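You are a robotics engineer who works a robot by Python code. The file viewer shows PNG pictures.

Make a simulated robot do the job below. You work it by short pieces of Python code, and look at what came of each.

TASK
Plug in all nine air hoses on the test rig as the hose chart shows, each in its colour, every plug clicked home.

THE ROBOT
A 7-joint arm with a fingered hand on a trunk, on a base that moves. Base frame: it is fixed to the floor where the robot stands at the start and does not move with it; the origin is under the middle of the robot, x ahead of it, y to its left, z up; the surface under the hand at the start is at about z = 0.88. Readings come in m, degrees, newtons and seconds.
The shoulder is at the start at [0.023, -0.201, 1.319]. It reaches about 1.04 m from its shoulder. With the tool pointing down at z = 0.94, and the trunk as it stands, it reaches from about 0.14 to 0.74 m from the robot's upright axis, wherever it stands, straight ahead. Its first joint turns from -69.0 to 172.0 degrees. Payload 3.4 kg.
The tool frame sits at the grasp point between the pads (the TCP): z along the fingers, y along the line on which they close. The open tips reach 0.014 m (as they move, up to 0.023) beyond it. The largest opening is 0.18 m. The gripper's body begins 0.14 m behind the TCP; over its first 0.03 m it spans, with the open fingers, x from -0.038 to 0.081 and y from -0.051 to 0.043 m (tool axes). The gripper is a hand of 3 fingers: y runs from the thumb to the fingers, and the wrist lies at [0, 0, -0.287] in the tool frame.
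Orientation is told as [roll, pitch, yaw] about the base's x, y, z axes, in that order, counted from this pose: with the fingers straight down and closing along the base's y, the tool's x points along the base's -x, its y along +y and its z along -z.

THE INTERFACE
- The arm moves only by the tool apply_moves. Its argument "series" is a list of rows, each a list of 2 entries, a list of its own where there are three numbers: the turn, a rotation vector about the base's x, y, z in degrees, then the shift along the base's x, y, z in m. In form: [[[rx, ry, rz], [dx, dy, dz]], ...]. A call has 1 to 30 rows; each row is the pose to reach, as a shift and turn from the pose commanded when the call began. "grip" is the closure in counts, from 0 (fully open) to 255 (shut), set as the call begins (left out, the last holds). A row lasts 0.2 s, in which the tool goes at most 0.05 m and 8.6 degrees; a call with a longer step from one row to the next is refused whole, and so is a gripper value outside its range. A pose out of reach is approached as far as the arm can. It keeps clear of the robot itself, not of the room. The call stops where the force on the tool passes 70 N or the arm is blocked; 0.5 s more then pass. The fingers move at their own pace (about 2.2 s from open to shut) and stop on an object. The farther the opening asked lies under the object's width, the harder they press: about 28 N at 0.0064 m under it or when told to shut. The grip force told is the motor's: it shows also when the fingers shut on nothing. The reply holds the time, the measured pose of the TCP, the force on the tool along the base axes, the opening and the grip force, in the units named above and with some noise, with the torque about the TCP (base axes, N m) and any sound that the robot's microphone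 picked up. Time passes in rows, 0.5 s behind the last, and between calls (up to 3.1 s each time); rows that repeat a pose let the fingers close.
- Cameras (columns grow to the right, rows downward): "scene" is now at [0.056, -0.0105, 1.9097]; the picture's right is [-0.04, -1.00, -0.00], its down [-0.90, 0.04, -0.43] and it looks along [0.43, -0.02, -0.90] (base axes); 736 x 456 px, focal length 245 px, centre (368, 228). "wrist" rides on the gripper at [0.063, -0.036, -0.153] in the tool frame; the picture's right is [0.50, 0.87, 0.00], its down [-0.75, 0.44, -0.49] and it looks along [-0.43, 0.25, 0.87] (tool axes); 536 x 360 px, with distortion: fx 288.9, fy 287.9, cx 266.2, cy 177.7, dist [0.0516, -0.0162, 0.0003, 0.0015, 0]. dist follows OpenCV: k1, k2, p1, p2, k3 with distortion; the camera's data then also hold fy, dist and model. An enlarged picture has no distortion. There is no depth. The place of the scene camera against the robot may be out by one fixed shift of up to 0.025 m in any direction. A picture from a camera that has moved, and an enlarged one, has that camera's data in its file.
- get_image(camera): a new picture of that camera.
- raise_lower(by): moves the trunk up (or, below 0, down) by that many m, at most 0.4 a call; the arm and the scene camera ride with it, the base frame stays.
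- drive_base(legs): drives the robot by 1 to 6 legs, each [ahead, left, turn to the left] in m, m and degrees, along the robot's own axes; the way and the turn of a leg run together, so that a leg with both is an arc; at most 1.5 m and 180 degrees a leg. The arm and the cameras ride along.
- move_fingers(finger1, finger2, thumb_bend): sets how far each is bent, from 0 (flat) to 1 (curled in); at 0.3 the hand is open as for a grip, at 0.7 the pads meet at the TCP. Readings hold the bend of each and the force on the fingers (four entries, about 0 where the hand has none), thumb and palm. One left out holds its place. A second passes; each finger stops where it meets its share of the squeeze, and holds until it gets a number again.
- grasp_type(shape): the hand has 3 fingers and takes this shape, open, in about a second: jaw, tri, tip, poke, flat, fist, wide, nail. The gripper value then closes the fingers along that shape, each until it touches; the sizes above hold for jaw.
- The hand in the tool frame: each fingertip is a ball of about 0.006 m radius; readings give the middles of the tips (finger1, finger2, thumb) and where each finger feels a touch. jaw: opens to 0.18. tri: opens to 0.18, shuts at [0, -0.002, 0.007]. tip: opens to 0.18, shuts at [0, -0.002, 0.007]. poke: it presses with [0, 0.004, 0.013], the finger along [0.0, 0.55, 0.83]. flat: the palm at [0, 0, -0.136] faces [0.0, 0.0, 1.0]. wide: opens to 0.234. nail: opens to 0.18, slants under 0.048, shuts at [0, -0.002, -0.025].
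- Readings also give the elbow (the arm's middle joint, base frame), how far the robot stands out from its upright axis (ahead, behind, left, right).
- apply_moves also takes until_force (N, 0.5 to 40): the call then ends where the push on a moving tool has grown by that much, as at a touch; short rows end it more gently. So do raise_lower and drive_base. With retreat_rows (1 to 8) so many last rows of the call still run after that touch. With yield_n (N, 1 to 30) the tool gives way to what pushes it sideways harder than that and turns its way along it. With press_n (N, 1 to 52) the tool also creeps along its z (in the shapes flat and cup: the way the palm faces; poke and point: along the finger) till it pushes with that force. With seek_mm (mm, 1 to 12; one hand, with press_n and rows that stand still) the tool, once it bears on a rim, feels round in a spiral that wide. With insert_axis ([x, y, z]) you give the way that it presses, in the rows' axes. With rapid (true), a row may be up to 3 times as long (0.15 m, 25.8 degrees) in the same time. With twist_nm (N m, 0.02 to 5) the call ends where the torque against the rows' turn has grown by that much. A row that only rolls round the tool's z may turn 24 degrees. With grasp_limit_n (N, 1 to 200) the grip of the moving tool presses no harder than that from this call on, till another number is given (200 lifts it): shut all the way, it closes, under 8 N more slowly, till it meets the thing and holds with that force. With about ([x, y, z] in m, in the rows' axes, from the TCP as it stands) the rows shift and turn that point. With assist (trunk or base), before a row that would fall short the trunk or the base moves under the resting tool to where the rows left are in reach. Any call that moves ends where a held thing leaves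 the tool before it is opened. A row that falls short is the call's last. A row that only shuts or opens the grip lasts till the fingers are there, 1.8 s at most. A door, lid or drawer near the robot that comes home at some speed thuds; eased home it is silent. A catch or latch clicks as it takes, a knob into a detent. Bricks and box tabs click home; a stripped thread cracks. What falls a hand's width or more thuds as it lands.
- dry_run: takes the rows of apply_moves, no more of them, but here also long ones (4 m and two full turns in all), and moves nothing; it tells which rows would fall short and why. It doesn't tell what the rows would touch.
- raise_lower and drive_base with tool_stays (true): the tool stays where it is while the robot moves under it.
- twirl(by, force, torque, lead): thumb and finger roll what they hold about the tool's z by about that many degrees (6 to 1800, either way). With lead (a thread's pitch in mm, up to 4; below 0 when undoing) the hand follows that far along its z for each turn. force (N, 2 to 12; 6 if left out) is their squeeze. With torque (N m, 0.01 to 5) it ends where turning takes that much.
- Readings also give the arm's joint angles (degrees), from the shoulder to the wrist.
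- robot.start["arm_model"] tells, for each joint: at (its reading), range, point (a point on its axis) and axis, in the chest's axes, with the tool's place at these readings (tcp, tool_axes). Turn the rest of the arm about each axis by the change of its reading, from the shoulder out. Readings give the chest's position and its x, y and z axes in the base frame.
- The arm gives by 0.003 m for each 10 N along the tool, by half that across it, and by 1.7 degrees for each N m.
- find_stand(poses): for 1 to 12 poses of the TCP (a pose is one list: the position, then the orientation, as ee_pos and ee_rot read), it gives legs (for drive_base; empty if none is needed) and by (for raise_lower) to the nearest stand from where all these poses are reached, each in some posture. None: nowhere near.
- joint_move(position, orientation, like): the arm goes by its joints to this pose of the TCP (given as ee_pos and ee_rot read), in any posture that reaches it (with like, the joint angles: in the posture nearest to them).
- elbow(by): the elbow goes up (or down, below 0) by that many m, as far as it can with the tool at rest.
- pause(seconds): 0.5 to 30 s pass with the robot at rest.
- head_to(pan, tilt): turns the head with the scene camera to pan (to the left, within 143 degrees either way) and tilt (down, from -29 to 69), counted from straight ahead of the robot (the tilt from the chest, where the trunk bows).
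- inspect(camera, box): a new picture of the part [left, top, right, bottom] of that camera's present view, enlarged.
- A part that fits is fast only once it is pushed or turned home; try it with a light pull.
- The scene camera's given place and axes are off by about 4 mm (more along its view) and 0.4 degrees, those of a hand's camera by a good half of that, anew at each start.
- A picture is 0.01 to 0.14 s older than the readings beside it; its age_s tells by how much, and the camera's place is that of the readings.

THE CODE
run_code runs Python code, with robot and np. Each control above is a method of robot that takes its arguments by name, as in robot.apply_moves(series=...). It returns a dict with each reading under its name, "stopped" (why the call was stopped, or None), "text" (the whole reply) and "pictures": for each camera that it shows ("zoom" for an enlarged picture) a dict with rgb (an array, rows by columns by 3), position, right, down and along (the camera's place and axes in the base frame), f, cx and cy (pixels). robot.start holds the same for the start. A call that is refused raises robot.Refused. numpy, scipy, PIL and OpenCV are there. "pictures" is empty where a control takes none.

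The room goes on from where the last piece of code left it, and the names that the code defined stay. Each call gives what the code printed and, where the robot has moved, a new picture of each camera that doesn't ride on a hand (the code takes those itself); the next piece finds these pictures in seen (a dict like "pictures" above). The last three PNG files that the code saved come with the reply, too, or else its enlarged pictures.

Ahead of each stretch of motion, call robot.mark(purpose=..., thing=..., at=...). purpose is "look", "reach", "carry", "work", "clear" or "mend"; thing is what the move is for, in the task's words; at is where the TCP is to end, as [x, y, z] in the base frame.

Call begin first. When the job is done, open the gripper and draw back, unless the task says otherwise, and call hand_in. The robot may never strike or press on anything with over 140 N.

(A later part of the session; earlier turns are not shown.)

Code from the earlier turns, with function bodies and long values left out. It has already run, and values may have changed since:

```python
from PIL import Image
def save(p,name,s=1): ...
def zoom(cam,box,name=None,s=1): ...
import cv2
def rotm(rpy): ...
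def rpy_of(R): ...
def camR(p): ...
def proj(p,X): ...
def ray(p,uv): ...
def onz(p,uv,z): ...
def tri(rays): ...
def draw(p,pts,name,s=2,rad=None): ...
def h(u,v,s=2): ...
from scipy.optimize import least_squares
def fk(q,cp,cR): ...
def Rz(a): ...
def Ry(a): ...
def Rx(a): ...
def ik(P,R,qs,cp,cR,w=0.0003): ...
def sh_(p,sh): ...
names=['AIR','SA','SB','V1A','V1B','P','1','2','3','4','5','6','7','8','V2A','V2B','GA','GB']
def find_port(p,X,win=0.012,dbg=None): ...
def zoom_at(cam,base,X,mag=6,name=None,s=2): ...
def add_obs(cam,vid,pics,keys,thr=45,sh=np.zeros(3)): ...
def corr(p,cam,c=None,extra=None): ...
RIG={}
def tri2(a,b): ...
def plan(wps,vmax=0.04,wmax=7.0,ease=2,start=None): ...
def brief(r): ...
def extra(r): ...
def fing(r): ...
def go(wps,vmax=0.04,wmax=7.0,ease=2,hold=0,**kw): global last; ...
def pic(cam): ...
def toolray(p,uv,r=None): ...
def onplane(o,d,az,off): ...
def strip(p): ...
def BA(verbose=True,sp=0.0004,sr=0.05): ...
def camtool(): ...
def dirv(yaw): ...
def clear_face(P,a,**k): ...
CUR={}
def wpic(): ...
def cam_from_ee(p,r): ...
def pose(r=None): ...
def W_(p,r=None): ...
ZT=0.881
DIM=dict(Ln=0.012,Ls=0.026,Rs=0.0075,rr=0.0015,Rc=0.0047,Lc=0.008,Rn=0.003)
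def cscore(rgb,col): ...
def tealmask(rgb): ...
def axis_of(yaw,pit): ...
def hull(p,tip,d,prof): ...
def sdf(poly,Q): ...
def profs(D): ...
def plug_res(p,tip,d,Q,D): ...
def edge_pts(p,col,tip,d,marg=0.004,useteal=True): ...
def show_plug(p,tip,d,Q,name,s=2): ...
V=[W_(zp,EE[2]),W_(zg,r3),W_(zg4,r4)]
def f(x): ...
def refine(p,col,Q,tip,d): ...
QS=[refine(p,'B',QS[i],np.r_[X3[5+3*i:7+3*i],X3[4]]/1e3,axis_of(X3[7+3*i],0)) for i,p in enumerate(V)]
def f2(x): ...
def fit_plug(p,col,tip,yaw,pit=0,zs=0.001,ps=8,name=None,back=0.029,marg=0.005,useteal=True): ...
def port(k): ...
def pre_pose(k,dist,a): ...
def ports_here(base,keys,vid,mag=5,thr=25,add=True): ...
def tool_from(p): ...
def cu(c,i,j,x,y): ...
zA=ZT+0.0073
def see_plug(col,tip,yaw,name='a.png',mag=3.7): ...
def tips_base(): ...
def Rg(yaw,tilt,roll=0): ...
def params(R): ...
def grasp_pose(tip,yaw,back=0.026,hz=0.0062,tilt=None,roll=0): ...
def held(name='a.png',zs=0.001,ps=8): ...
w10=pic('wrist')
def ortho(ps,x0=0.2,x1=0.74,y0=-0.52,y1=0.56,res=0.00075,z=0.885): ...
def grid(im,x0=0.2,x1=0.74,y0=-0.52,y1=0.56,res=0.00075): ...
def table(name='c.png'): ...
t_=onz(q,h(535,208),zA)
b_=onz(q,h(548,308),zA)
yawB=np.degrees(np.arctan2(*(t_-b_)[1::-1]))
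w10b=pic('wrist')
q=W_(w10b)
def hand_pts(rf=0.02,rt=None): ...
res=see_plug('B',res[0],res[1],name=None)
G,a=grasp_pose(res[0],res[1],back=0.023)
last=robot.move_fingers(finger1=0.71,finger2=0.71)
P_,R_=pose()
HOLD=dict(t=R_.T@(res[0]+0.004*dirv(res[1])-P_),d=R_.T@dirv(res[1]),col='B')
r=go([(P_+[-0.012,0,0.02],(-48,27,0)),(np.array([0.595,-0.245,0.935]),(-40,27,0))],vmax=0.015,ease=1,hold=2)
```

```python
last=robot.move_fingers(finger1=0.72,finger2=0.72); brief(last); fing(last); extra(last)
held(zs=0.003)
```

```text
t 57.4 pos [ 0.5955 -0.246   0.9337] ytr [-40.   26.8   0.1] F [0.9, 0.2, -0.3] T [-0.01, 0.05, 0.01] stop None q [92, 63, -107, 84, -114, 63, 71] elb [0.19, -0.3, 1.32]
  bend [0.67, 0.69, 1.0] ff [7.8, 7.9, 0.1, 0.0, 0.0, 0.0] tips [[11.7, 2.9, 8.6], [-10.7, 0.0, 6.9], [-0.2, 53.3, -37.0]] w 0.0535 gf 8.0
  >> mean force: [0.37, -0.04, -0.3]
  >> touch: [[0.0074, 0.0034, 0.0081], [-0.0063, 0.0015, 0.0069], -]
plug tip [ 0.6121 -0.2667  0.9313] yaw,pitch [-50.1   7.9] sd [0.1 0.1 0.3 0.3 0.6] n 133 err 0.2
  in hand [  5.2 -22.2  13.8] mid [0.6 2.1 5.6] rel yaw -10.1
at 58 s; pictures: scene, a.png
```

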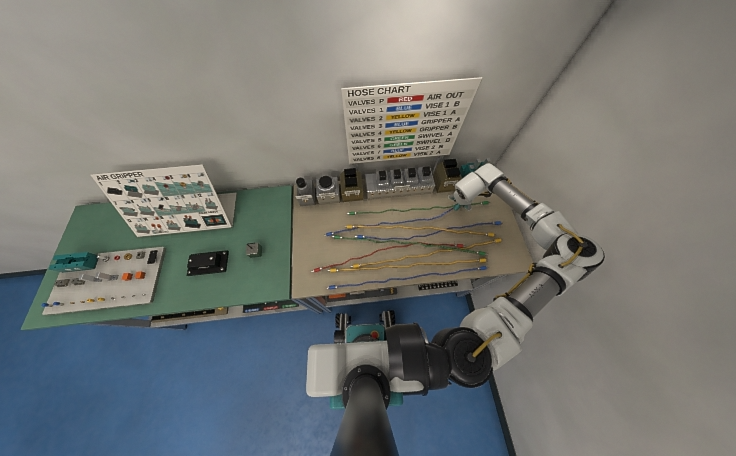

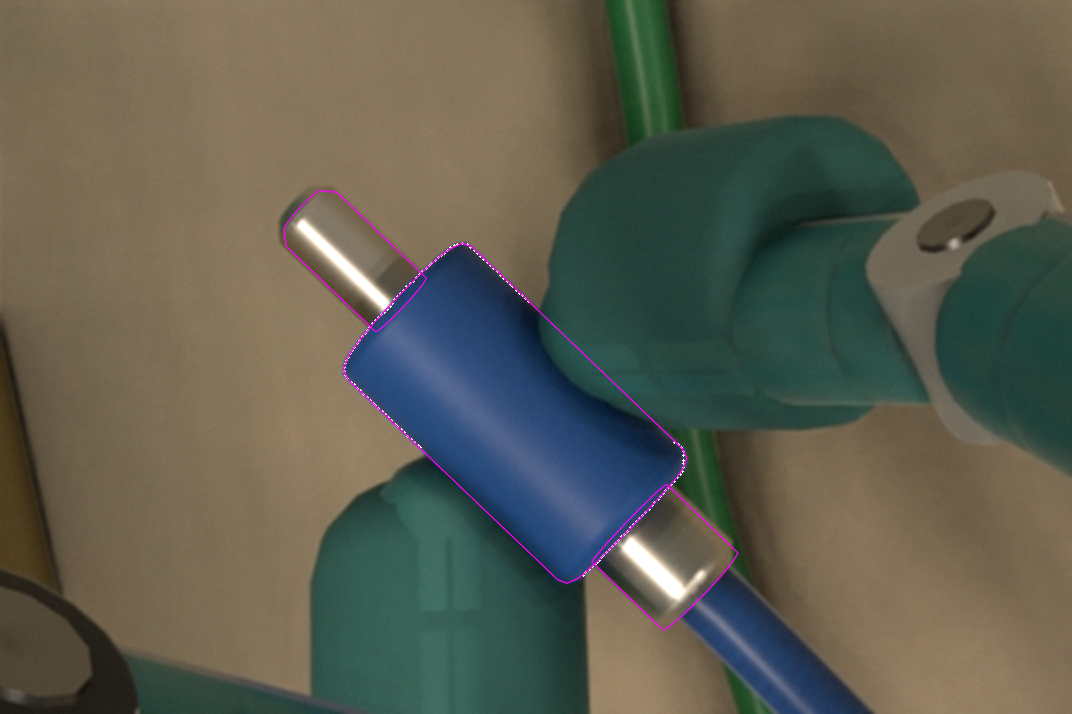

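```python
sc=pic('scene'); zs1=zoom('scene',[385,165,507,241],'a.png',2); w11=pic('wrist'); save(w11,'b.png',2)
```

```text
at 58 s; pictures: a.png, b.png
```

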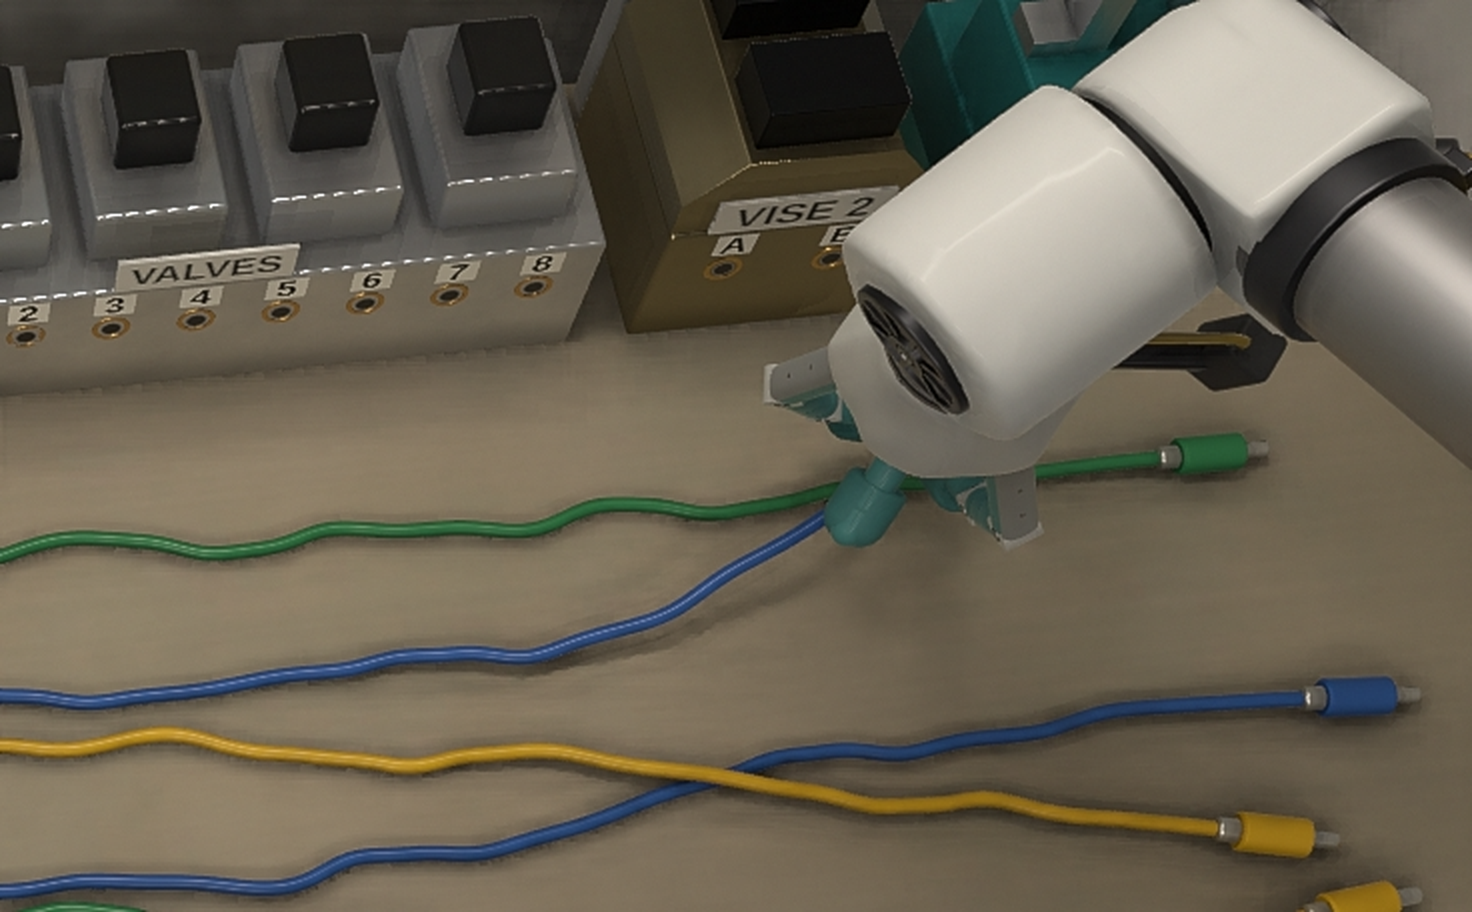

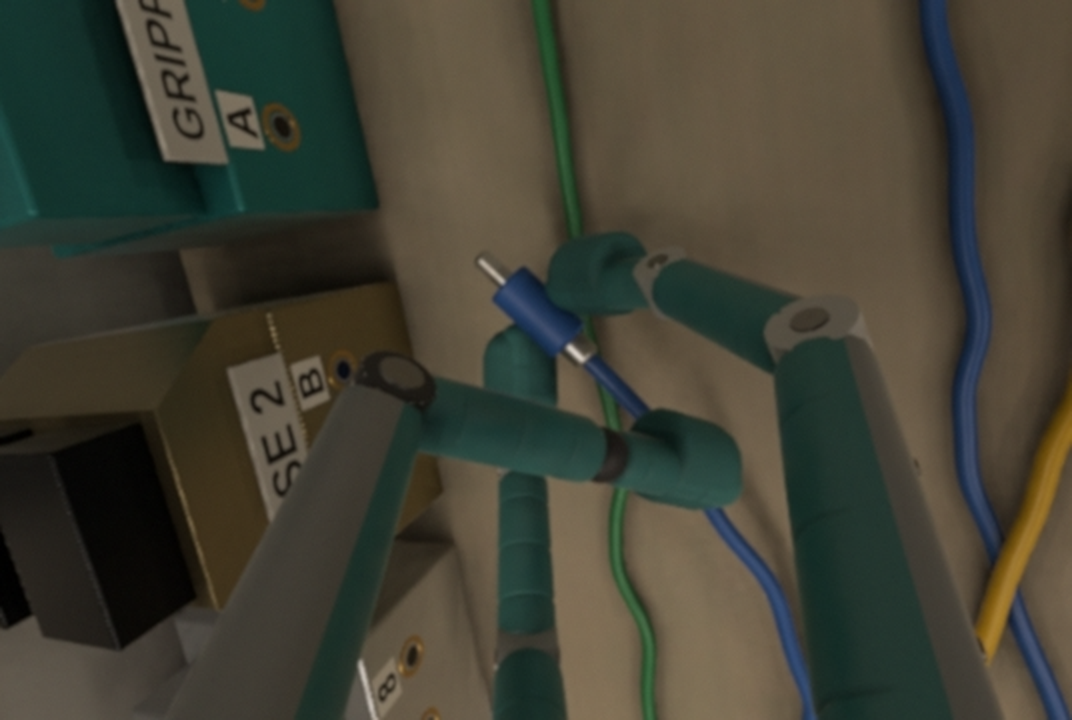

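```python
r=go([(np.array([0.592,-0.246,0.934]),(-10,21,0))],vmax=0.015,wmax=6,ease=1,hold=1); fing(r)
if r['stopped'] is None: held(zs=0.003)
```

```text
t 59.5 pos [ 0.591  -0.2453  0.9333] ytr [-10.   21.4   0.1] F [1.1, 0.7, -0.3] T [0.02, 0.01, -0.01] stop None q [90, 68, -106, 80, -97, 54, 25] elb [0.16, -0.32, 1.32]
  >> touch: [[0.008, 0.0038, 0.0079], [-0.0068, 0.0007, 0.0079], -]
  >> joints allow a turn about the tool's z of: [150.0, -190.0]
  bend [0.67, 0.69, 1.0] ff [8.1, 8.4, 0.1, 0.0, 0.0, 0.0] tips [[11.5, 5.2, 8.2], [-10.7, 0.0, 6.9], [-0.2, 53.3, -37.0]] w 0.0525 gf 7.6
plug tip [ 0.6137 -0.2568  0.929 ] yaw,pitch [-26.3   5.5] sd [0.  0.  0.1 0.1 0.3] n 138 err 0.12
  in hand [  7.4 -21.1  12.9] mid [0.2 2.9 6.1] rel yaw -16.3
at 59 s; pictures: scene, a.png
```

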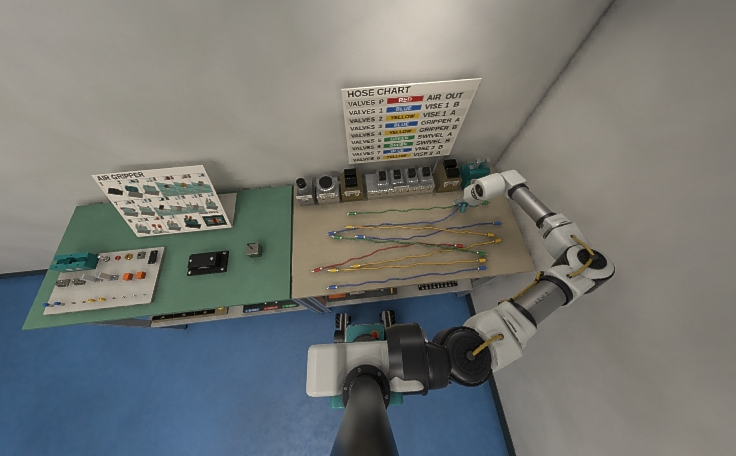

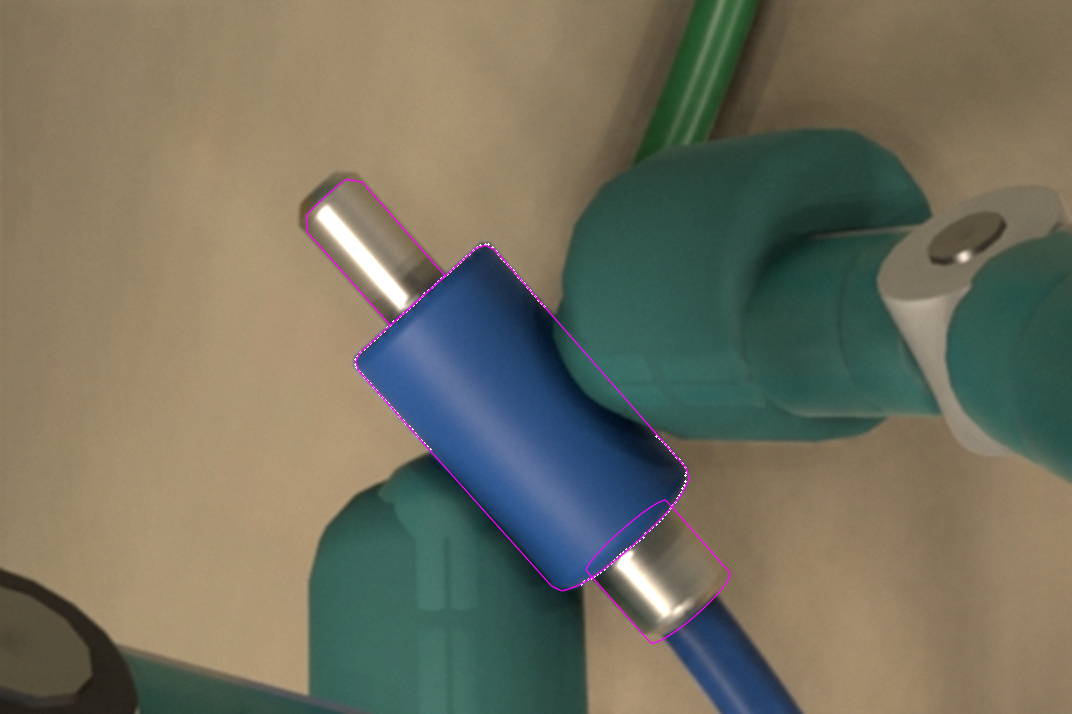

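```python
DIM['Ln']=0.012; HOLD['t']=HOLD['t']+0.001*HOLD['d']
Pp,ap=pre_pose('V2B',0.018,(23,18,0))
r=go([((pose()[0]+Pp)/2+[-0.004,-0.002,0],(9,19.5,0)),(Pp,ap)],vmax=0.015,wmax=6,ease=1,hold=1); fing(r)
if r['stopped'] is None: res=held(zs=0.003); print('to port',((port('V2B')-res[0])*1e3).round(1))
w12=pic('wrist'); save(w12,'b.png',2)
sc=pic('scene'); zz=zoom_at('scene',sc,port('V2B'),6,'c.png')
```

```text
t 61.4 pos [ 0.6349 -0.236   0.9305] ytr [23.4 17.7  0.1] F [0.3, -0.2, -0.3] T [-0.01, 0.01, -0.04] stop None q [83, 60, -100, 59, -76, 58, -28] elb [0.21, -0.29, 1.29]
  >> touch: [[0.0071, 0.0055, 0.0078], [-0.0075, 0.0018, 0.0077], -]
  >> joints allow a turn about the tool's z of: [200.0, -140.0]
  bend [0.67, 0.69, 1.0] ff [8.2, 8.5, 0.1, 0.1, 0.1, 0.0] tips [[11.0, 6.7, 8.1], [-10.1, -1.4, 6.7], [-0.2, 53.3, -37.0]] w 0.0515 gf 8.6
plug tip [ 0.66   -0.2362  0.9211] yaw,pitch [-1.1 -0.8] sd [0.  0.2 0.3 0.2 0.5] n 151 err 0.32
  in hand [ 10.1 -19.   16. ] mid [-0.6  3.4  8.4] rel yaw -24.5
to port [18.4  4.8  3.9]
at 62 s; pictures: scene, a.png, b.png, c.png
```

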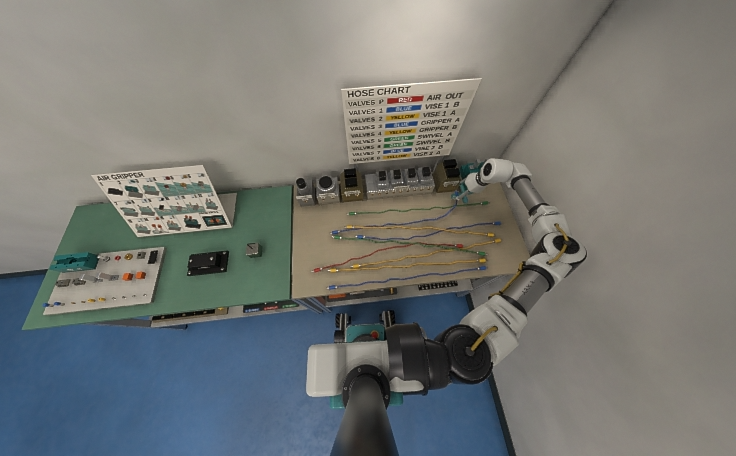

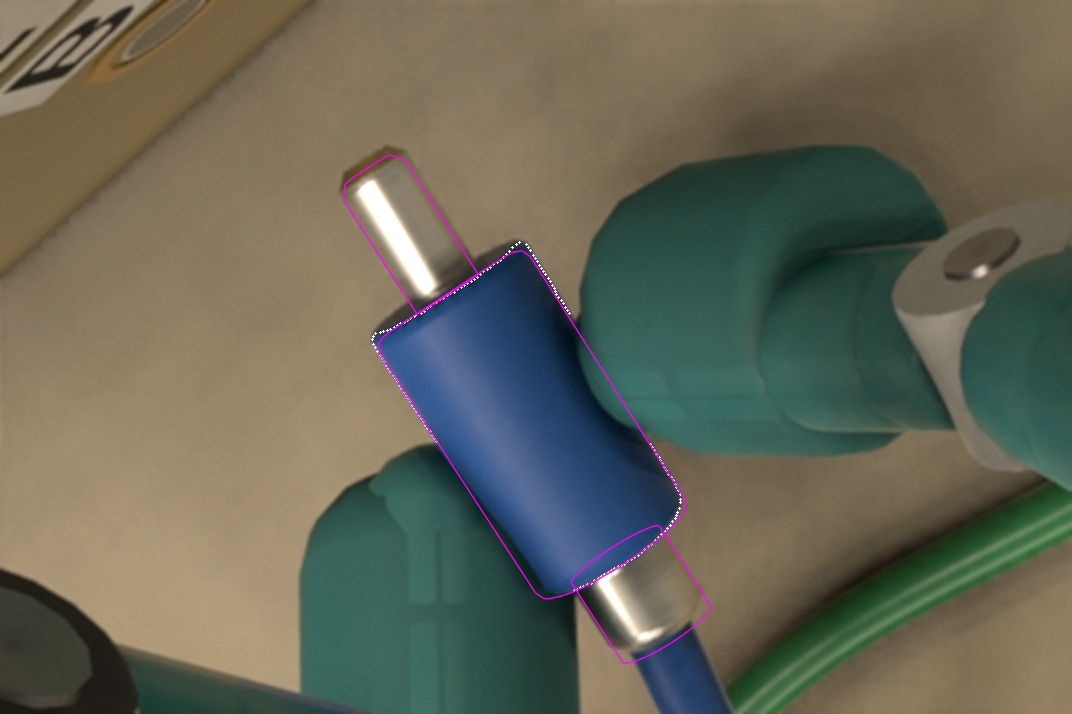

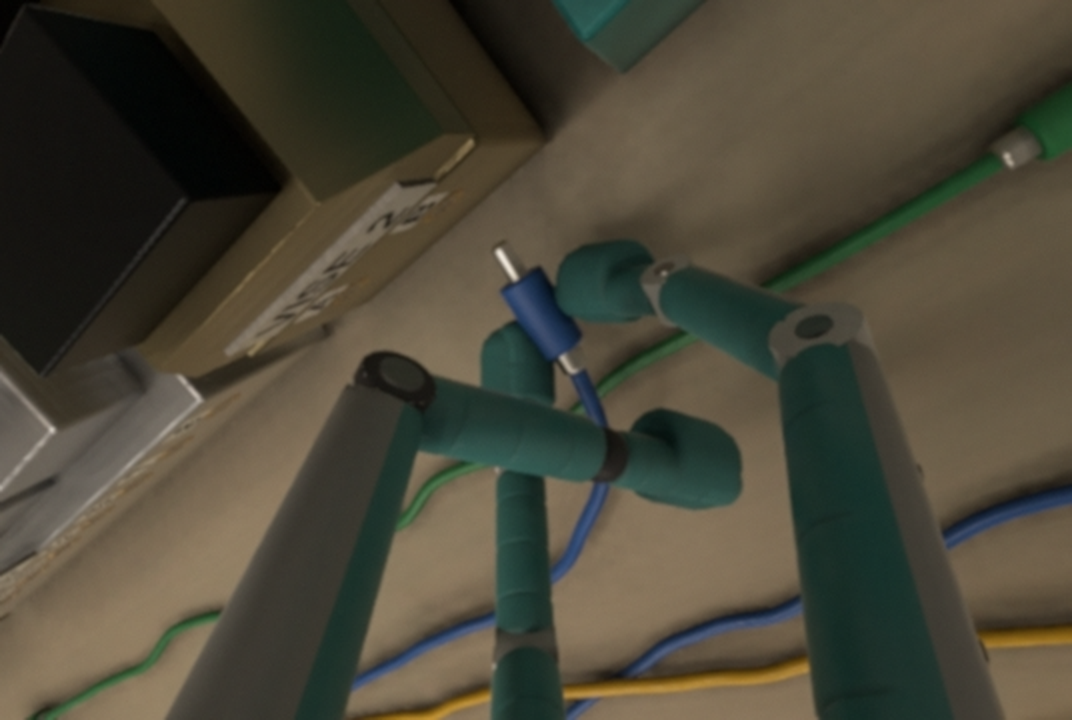

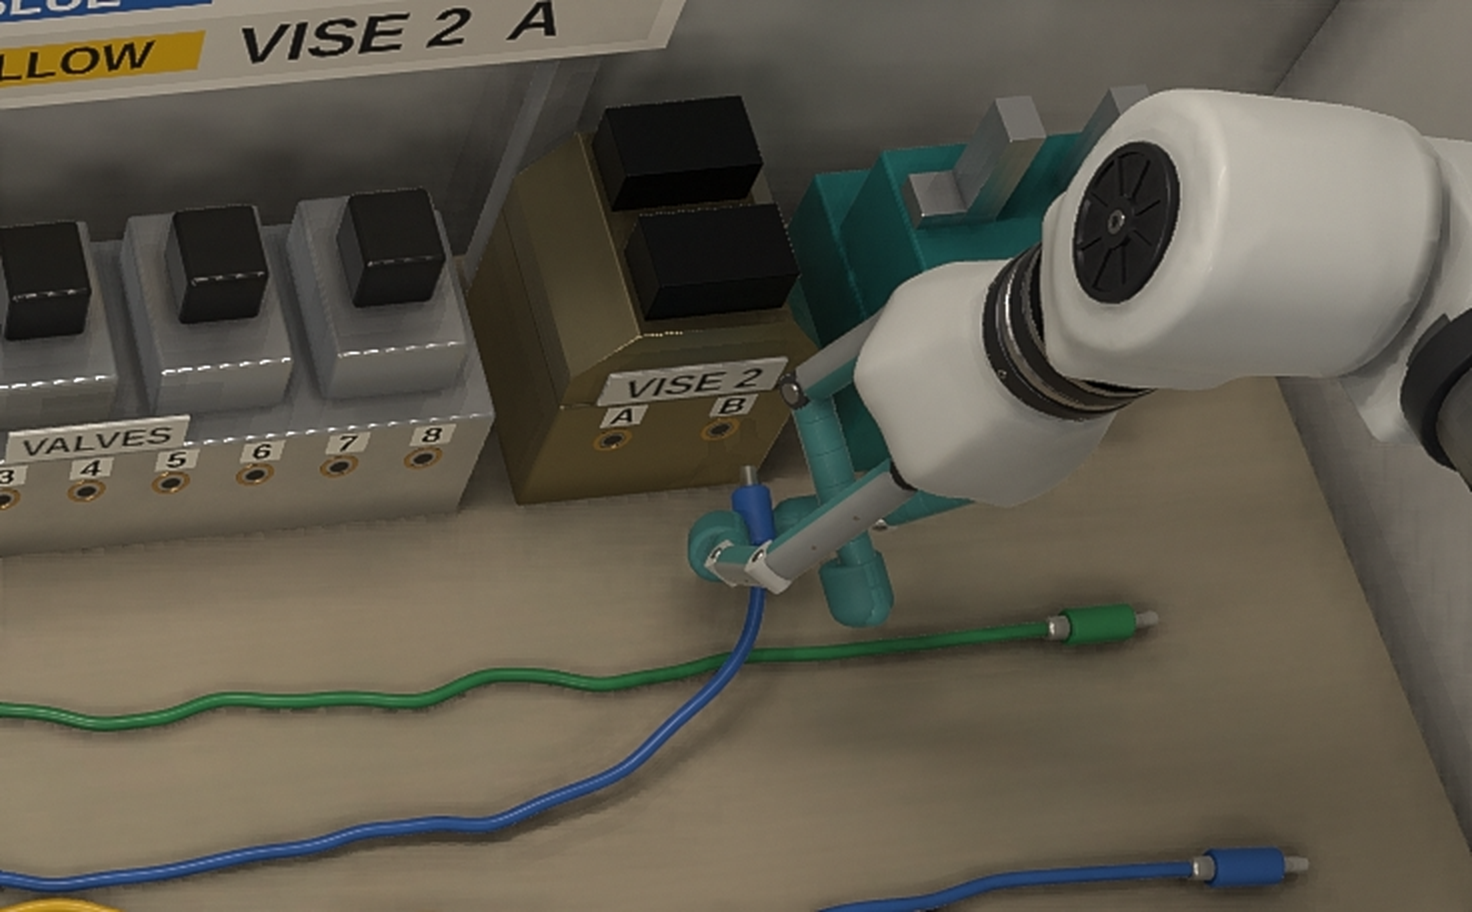

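```python
def align(p,obs):
    """shift the principal point so that the given (X,uv) pairs fit on average"""
    d=np.mean([np.array(uv)-proj(p,X)[0] for X,uv in obs],axis=0); q=dict(p); q['cx']=p['cx']+d[0]; q['cy']=p['cy']+d[1]; return q,d
def scene_at(X,keys,name=None):
    sc=corr(pic('scene'),'scene'); z=corr(zoom_at('scene',sc,X,6,name),'scene'); obs=[]
    for k in keys:
        o=find_port(z,port(k),win=0.007)
        if o is not None and o[1]>50: obs.append((port(k),o[0]))
    if obs:
        z,d=align(z,obs); print('scene shift px',d.round(1),len(obs))
    return z
zs=scene_at(port('V2B'),['V2A','V2B'])
zw_=W_(zoom('wrist',[190,80,334,176],'b.png',2)); print(proj(zw_,port('V2B'))*2+.5)
Xt,e=tri([ray(CUR['z'],h(371,160)),ray(corr(zz,'scene') if False else zs,proj(zs,onz(corr(zz,'scene'),h(749,467),0.923))[0]*0+np.array(h(749,467))+[zs['cx']-zz['cx'],zs['cy']-zz['cy']]*0)]); print(Xt,e, zs['cx']-zz['cx'],zs['cy']-zz['cy'])
big=cv2.resize(zs['rgb'][190:300,330:420],None,fx=8,fy=8,interpolation=cv2.INTER_CUBIC); Image.fromarray(big).save('a.png')
```

```text
scene shift px [0.  0.5] 2
[[247.13628866 164.13726521]]
Traceback (most recent call last):
  File "code51", line 15, in <module>
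    Xt,e=tri([ray(CUR['z'],h(371,160)),ray(corr(zz,'scene') if False else zs,proj(zs,onz(corr(zz,'scene'),h(749,467),0.923))[0]*0+np.array(h(749,467))+[zs['cx']-zz['cx'],zs['cy']-zz['cy']]*0)]); print(Xt,e, zs['cx']-zz['cx'],zs['cy']-zz['cy'])
                                                                             ~~~~~~~~~~~~~~~~~~~~~~~~~~~~~~~~~~~~~~~~~~~~~~~~~~~~~~~~~~~~~~~~~~~~~~~~~^~~~~~~~~~~~~~~~~~~~~~~~~~~~~~~~~~~~~~~~
ValueError: operands could not be broadcast together with shapes (2,) (0,)
at 62 s; pictures: b.png
```

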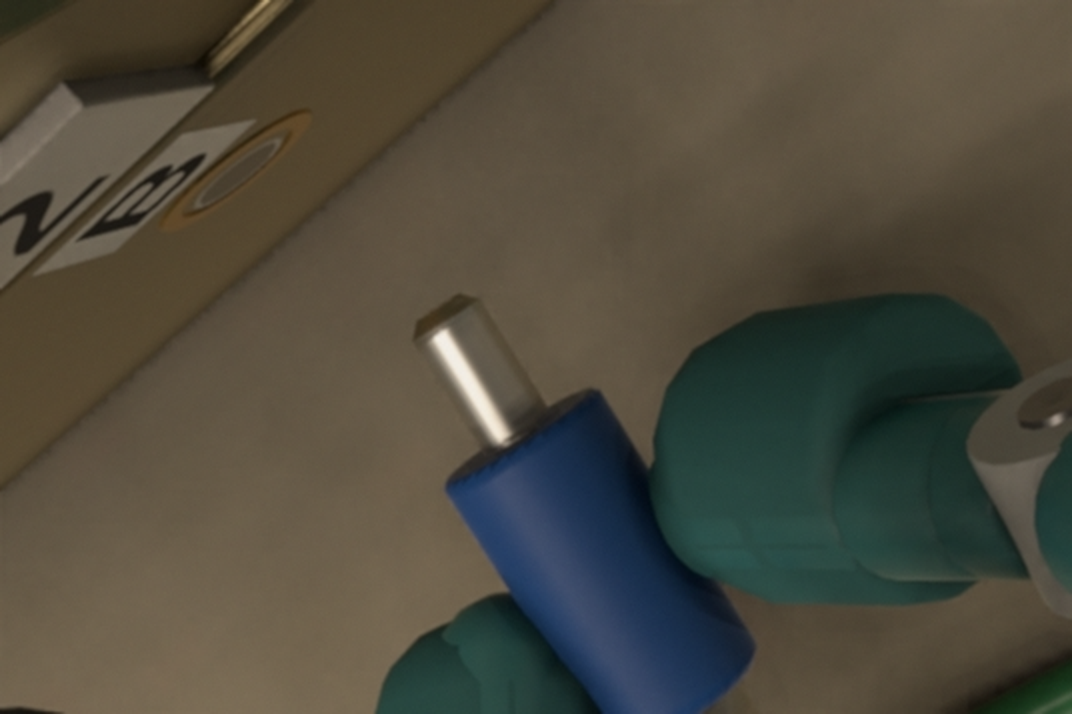

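```python
zwA,dd=align(zw_,[(port('V2B'),h(237,172))])
Xt,e=tri([ray(zwA,h(440,311)),ray(zs,h(749,467))]); print('tip',Xt.round(4),np.round(e,4),'to port',((port('V2B')-Xt)*1e3).round(1))
Xf,e=tri([ray(zwA,h(523,440)),ray(zs,h(751,491))]); print('front',Xf.round(4),np.round(e,4))
def profs(D):
    Ln,Ls,Rs,rr=D['Ln'],D['Ls'],D['Rs'],D['rr']; k=0.293*rr; rf=D.get('rf',0.0004)
    return ([(Ln,Rs-rf),(Ln+rf,Rs),(Ln+Ls-rr,Rs),(Ln+Ls-k,Rs-k),(Ln+Ls,Rs-rr)],[(Ln+Ls,D['Rc']),(Ln+Ls+D['Lc'],D['Rc'])],[(0,D['Rn']-0.0009),(0.0009,D['Rn']),(Ln,D['Rn'])])
def plug_res(p,tip,d,Q,D):
    ps,pc,pn=profs(D); sc=(tip-p['position'])@d; s=sdf(hull(p,tip,d,ps),Q)
    if sc>D['Ln']+D['Ls']: s=np.maximum(s,-sdf(hull(p,tip,d,pc),Q))
    elif sc<D['Ln']-0.0005:
        # the front face is dark: the coloured part ends at the near edge of the front circle
        e1=p['position']-(tip-D['Ln']*d); e1-=(e1@d)*d; e1/=np.linalg.norm(e1); e2=np.cross(d,e1); th=np.linspace(-1.53,1.53,21)
        C=np.outer(np.cos(th),e1)+np.outer(np.sin(th),e2); a=proj(p,tip-(D['Ln']+0.0001)*d+(D['Rs']-0.0001)*C); u=proj(p,np.array([tip,tip-D['Ln']*d])); u=u[0]-u[1]; u/=np.linalg.norm(u); v=np.array([-u[1],u[0]])
        o=np.argsort(a@v); s=np.maximum(s,Q@u-np.interp(Q@v,(a@v)[o],(a@u)[o]))
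    return s
def f(x):
    D=dict(DIM,Ls=x[0]/1e3,rr=x[1]/1e3,Rc=x[2]/1e3,Rs=x[3]/1e3,rf=x[4]/1e3); out=[]
    for i,p in enumerate(V): out.append(plug_res(p,np.r_[x[5+3*i:7+3*i]/1e3,0.8884+x[-1]*0.000]+[0,0,0.025*np.radians(x[-1])],axis_of(x[7+3*i],x[-1]),QS[i],D))
    return np.concatenate(out)
s=least_squares(f,np.r_[25.8,1.1,4.4,7.4,0.4,[642.8,-241.8,-54]*3,0],loss='soft_l1',f_scale=0.5); print(s.x.round(2),np.median(np.abs(s.fun)))
DIM.update(Ls=s.x[0]/1e3,rr=s.x[1]/1e3,Rc=s.x[2]/1e3,Rs=s.x[3]/1e3,rf=s.x[4]/1e3)
res=held(zs=0.003); print('to port',((port('V2B')-res[0])*1e3).round(1))
zwf=dict(CUR['z']); zwf['cx']+=dd[0]; zwf['cy']+=dd[1]; res=fit_plug(zwf,'B',res[0],res[1],res[2],zs=0.003,back=0.026);print('to port',((port('V2B')-res[0])*1e3).round(1))
sub=dict(zs); k=8; sub['rgb']=cv2.resize(zs['rgb'][190:300,330:420],None,fx=k,fy=k,interpolation=cv2.INTER_CUBIC); sub['f']=zs['f']*k; sub['cx']=(zs['cx']-330+.5)*k-.5; sub['cy']=(zs['cy']-190+.5)*k-.5
show_plug(sub,res[0],axis_of(*res[1:]),proj(sub,port('V2B')),'b.png',1);
```

```text
tip [ 0.6645 -0.2362  0.9274] [0.0055 0.0055] to port [13.8  4.8 -2.4]
front [ 0.6528 -0.2353  0.9274] [0.0061 0.0061]
[ 2.5670e+01  1.2000e+00  4.3500e+00  7.3800e+00  4.0000e-01  6.4292e+02
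 -2.4230e+02 -5.4460e+01  6.4248e+02 -2.4153e+02 -5.4390e+01  6.4227e+02
 -2.4137e+02 -5.4330e+01 -3.0900e+00] 0.3121522131346808
plug tip [ 0.6605 -0.2381  0.9252] yaw,pitch [-2.9  2.1] sd [0.1 0.2 0.6 0.3 0.6] n 152 err 0.15
  in hand [ 12.1 -20.   11.9] mid [0.6 2.4 5.7] rel yaw -26.3
to port [17.8  6.7 -0.2]
plug tip [ 0.6606 -0.239   0.9249] yaw,pitch [-2.9  2.2] sd [0.1 0.2 0.6 0.3 0.7] n 152 err 0.17
to port [17.7  7.6  0.1]
at 62 s; pictures: a.png, b.png
```

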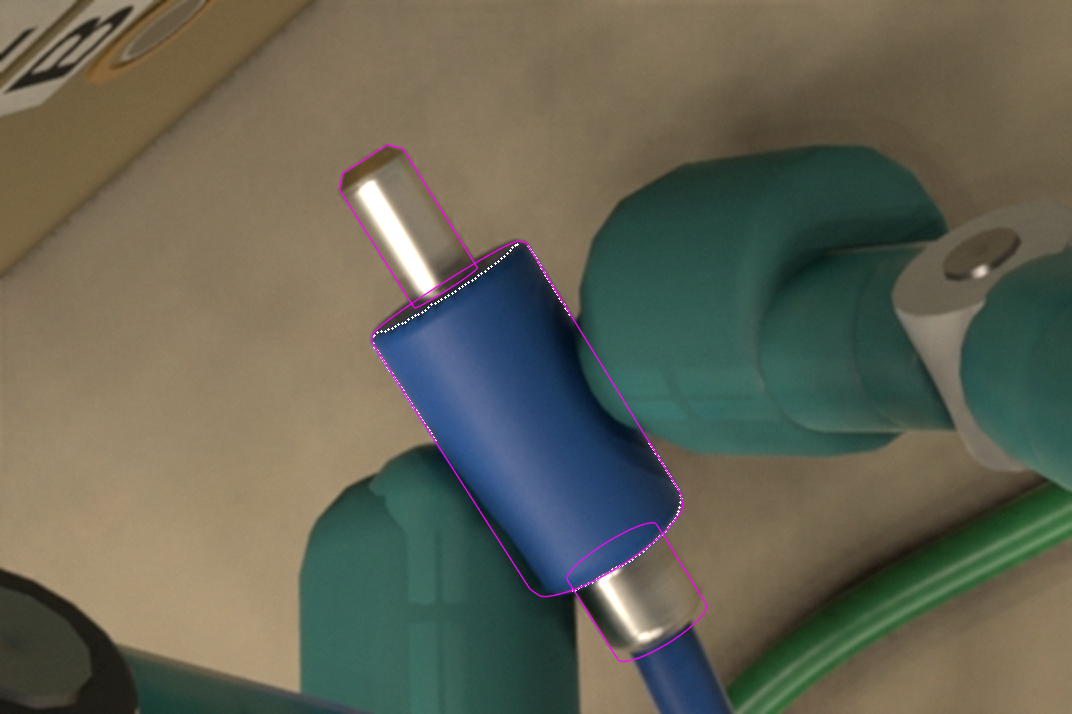

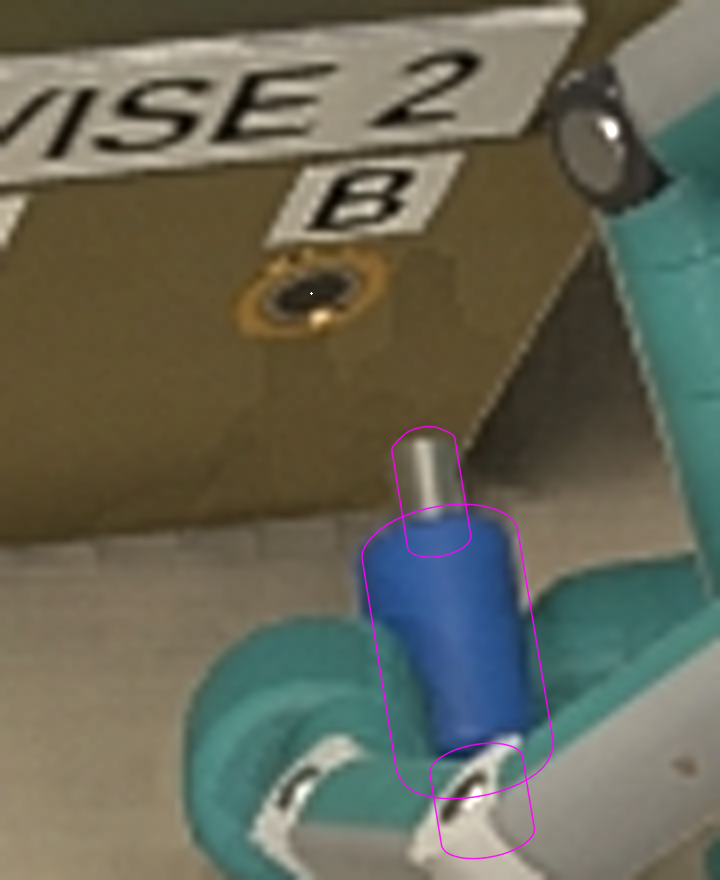

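```python
def rig(v): n=dirv(RIG['yaw']); return np.array([v@n,v@dirv(RIG['yaw']+90),v[2]])
P_,R_=pose(); HOLD['t']=R_.T@(np.array([0.6605,-0.2383,0.9244])-P_)
Pp,ap=pre_pose('V2B',0.003,(27,19,0))
r=go([(Pp,ap)],vmax=0.008,wmax=4,ease=1,hold=1); fing(r)
res=held(zs=0.003); print('to port (fwd,left,up)',(rig(port('V2B')-res[0])*1e3).round(1))
def sub_show(zs,X,res,name,k=8,half=55):
    u,v=proj(zs,X)[0].astype(int); u0,v0=max(u-half,0),max(v-half,0); sub=dict(zs); sub['rgb']=cv2.resize(zs['rgb'][v0:v0+2*half,u0:u0+2*half],None,fx=k,fy=k,interpolation=cv2.INTER_CUBIC); sub['f']=zs['f']*k; sub['cx']=(zs['cx']-u0+.5)*k-.5; sub['cy']=(zs['cy']-v0+.5)*k-.5
    return show_plug(sub,res[0],axis_of(*res[1:]),proj(sub,X),name,1)
zs=scene_at(port('V2B'),['V2A','8']); sub_show(zs,port('V2B'),res,'b.png'); print(proj(CUR['z'],port('V2B'))*2+.5)
```

```text
t 62.6 pos [ 0.649  -0.2325  0.9308] ytr [26.7 18.9  0. ] F [0.1, 0.7, -0.3] T [0.03, -0.03, -0.01] stop None q [82, 58, -98, 56, -74, 58, -34] elb [0.21, -0.28, 1.28]
  >> touch: [[0.0064, 0.005, 0.0084], [-0.0069, 0.0014, 0.007], -]
  >> joints allow a turn about the tool's z of: [210.0, -130.0]
  bend [0.67, 0.69, 1.0] ff [8.3, 8.6, 0.0, 0.0, 0.0, 0.1] tips [[11.0, 6.7, 8.1], [-10.1, -1.4, 6.7], [-0.2, 53.3, -37.0]] w 0.0512 gf 8.4
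plug tip [ 0.6748 -0.2341  0.9266] yaw,pitch [-1.9  4.6] sd [0.1 0.3 0.6 0.3 0.6] n 153 err 0.2
  in hand [ 13.  -19.7  11.2] mid [0.6 2.5 5.8] rel yaw -28.6
to port (fwd,left,up) [ 3.7  2.4 -1.6]
scene shift px [0.2 0.5] 2
[[329.81448975 128.74465775]]
at 63 s; pictures: scene, a.png, b.png
```

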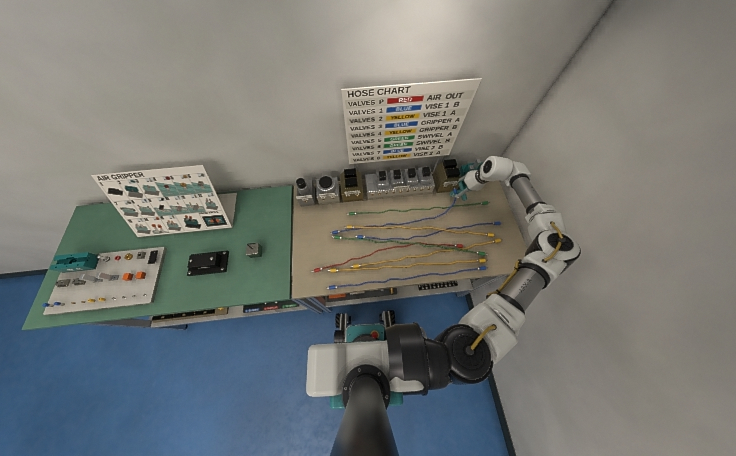

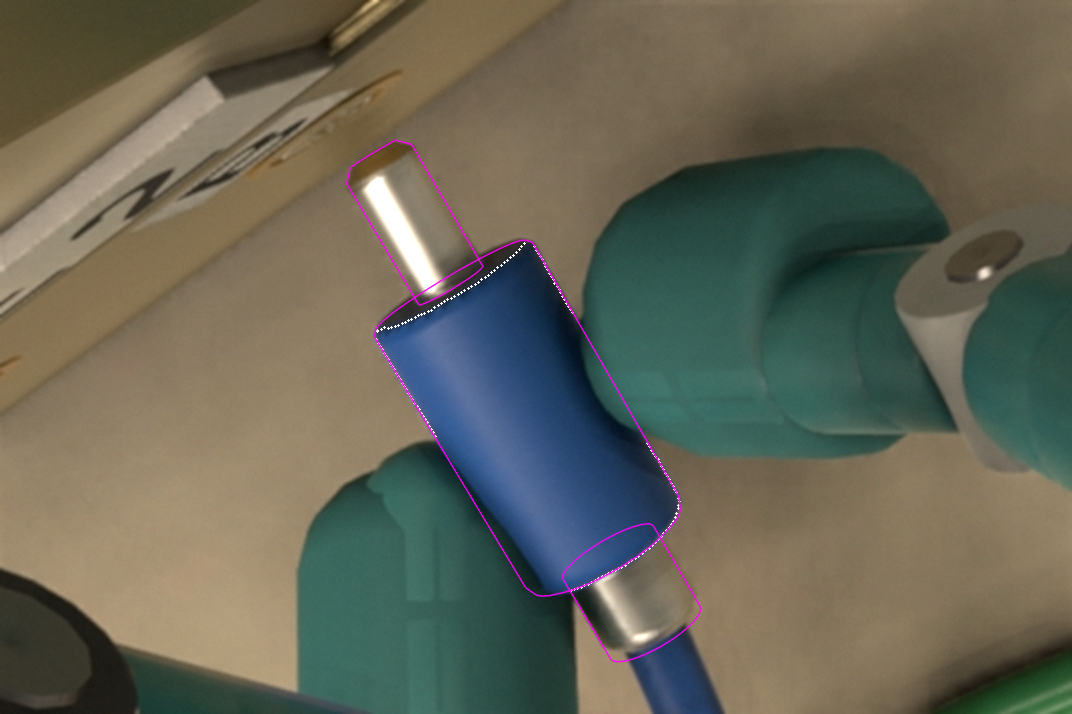

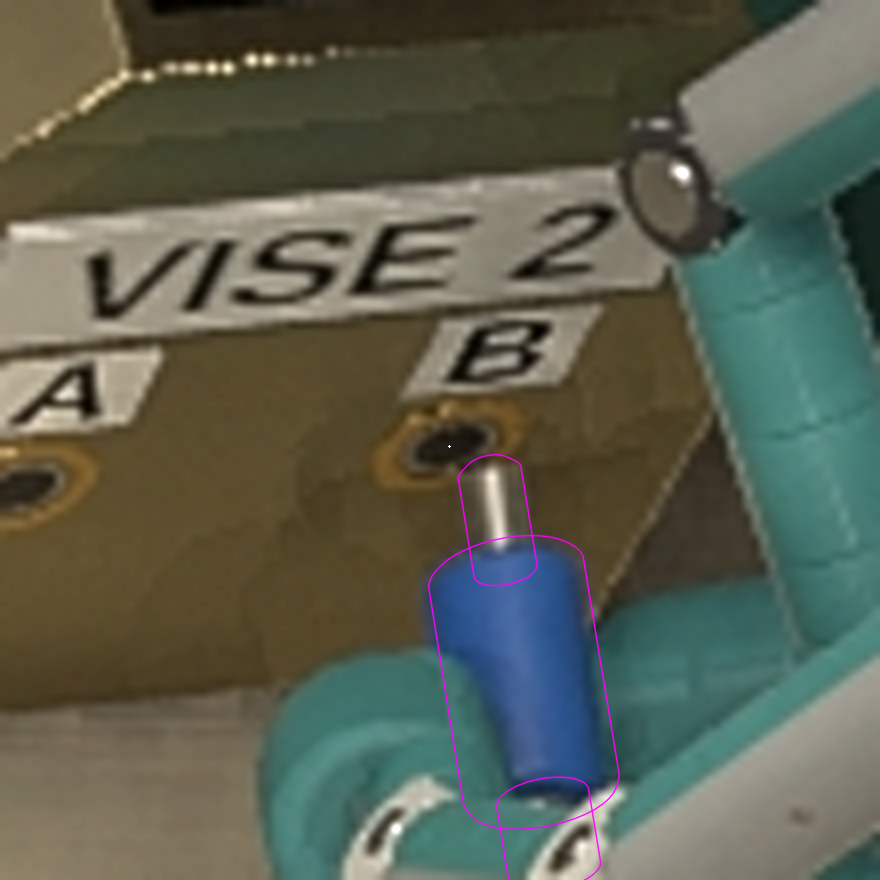

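```python
N_=dirv(RIG['yaw']); L_=dirv(RIG['yaw']+90); U_=np.array([0,0,1.])
P_,R_=pose(); a=tuple(params(R_)); c=P_+L_*0.0021-U_*0.0004
robot.mark(purpose='work',thing='blue hose plug into VISE 2 B',at=(c+N_*0.016).round(3).tolist())
r=go([(c+N_*0.001,a),(c+N_*0.004,a),(c+N_*0.017,(a[0]-4,a[1]+4,0))],vmax=0.002,ease=0,until_force=4); fing(r)
res=held(zs=0.003); print('to port (fwd,left,up)',(rig(port('V2B')-res[0])*1e3).round(1))
zs=scene_at(port('V2B'),['V2A','8']); sub_show(zs,port('V2B'),res,'b.png');
```

```text
t 65.2 pos [ 0.6585 -0.229   0.9312] ytr [25.4 20.3 -0.1] F [-2.3, -0.3, -0.6] T [0.0, 0.05, -0.01] stop stopped in row 8: the force on the tool changed by as much as was asked; the commanded pose now lies on the row's line, as far along as the tool got q [81, 58, -98, 55, -74, 57, -33] elb [0.22, -0.28, 1.28]
  >> touch: [[0.0066, 0.0072, 0.0074], [-0.0082, 0.0009, 0.0078], -]
  >> joints allow a turn about the tool's z of: [210.0, -140.0]
  >> stopped in row 8: the force on the tool changed by as much as was asked; the commanded pose now lies on the row's line, as far along as the tool got
  bend [0.67, 0.69, 1.0] ff [7.8, 8.1, 0.0, 0.1, 0.0, 0.0] tips [[9.4, 9.0, 7.4], [-10.8, -0.4, 6.5], [-0.2, 53.3, -37.0]] w 0.05 gf 8.1
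plug tip [ 0.6824 -0.2312  0.9261] yaw,pitch [-3.8  4.9] sd [0.1 0.3 0.7 0.3 0.6] n 149 err 0.21
  in hand [ 12.2 -17.6  12. ] mid [-0.4  4.4  6.2] rel yaw -29.2
to port (fwd,left,up) [-4.1  0.  -1.1]
scene shift px [0.3 0.5] 2
at 65 s; pictures: scene, a.png, b.png
```

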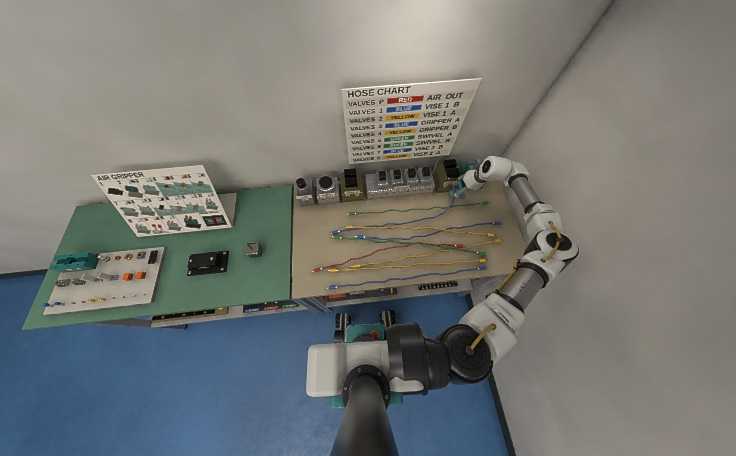

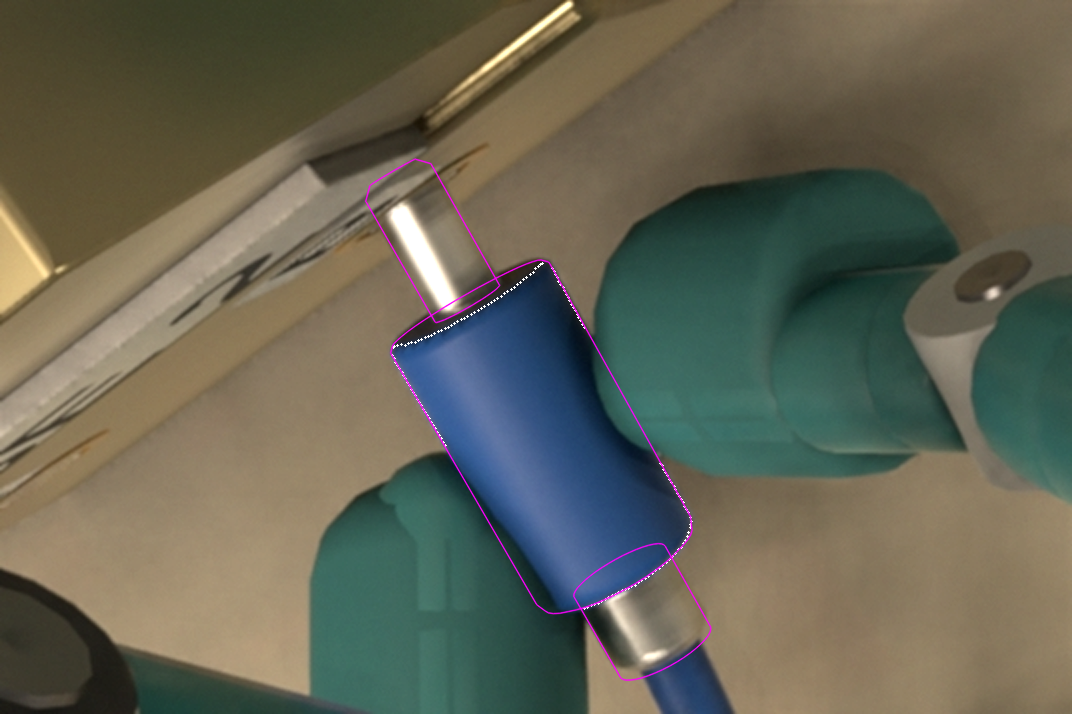

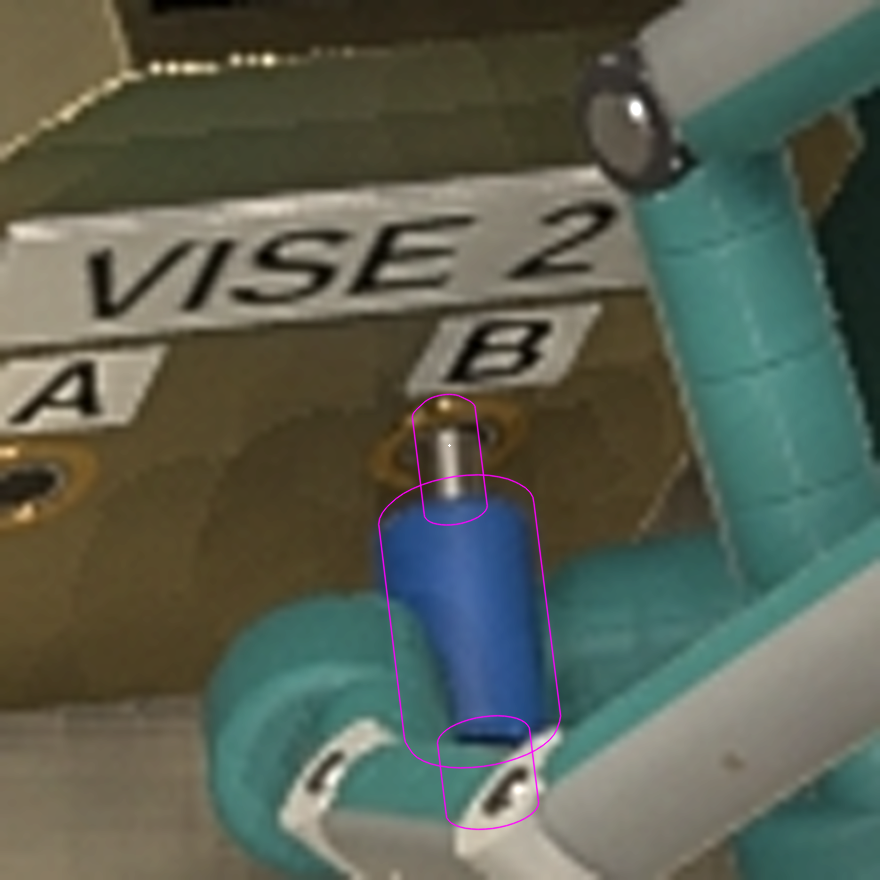

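```python
def state(k,scene=True):
    res=held(zs=0.003); v=rig(port(k)-res[0])*1e3; print('to port (fwd,left,up)',v.round(1),'yaw err',round(res[1]-RIG['yaw'],1))
    if scene:
        i=names.index(k); zs=scene_at(port(k),[n for n in names[max(0,i-3):i+4] if n!=k and n not in DONE]); sub_show(zs,port(k),res,'b.png')
    return res
DONE=[]
P_,R_=pose(); a=tuple(params(R_)); c=P_-L_*0.003+U_*0.0012
r=go([(c,a),(c+N_*0.010,(a[0]-8,a[1]+3,0))],vmax=0.002,ease=0,until_force=5); fing(r)
res=state('V2B')
```

```text
t 67.0 pos [ 0.6609 -0.2315  0.9305] ytr [21.  21.9  0.2] F [-3.7, 0.2, -1.0] T [0.03, 0.01, -0.01] stop stopped in row 7: the force on the tool changed by as much as was asked; the commanded pose now lies on the row's line, as far along as the tool got q [81, 58, -98, 57, -75, 54, -28] elb [0.21, -0.28, 1.28]
  >> touch: [[0.0057, 0.0079, 0.0081], [-0.0092, 0.0053, 0.0085], -]
  >> joints allow a turn about the tool's z of: [200.0, -140.0]
  >> stopped in row 7: the force on the tool changed by as much as was asked; the commanded pose now lies on the row's line, as far along as the tool got
  bend [0.67, 0.67, 1.0] ff [7.5, 8.0, 0.0, 0.1, 0.0, 0.0] tips [[9.1, 8.9, 8.4], [-11.9, 3.2, 7.8], [-0.2, 53.3, -37.0]] w 0.0498 gf 8.1
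plug tip [ 0.6822 -0.2313  0.9259] yaw,pitch [0.6 8.4] sd [0.  0.3 0.7 0.3 0.6] n 137 err 0.22
  in hand [  7.5 -16.8  11.7] mid [-1.5  6.9  6.2] rel yaw -20.4
to port (fwd,left,up) [-3.9  0.1 -0.9] yaw err -3.0
scene shift px [0.4 0.4] 3
at 67 s; pictures: scene, a.png, b.png
```

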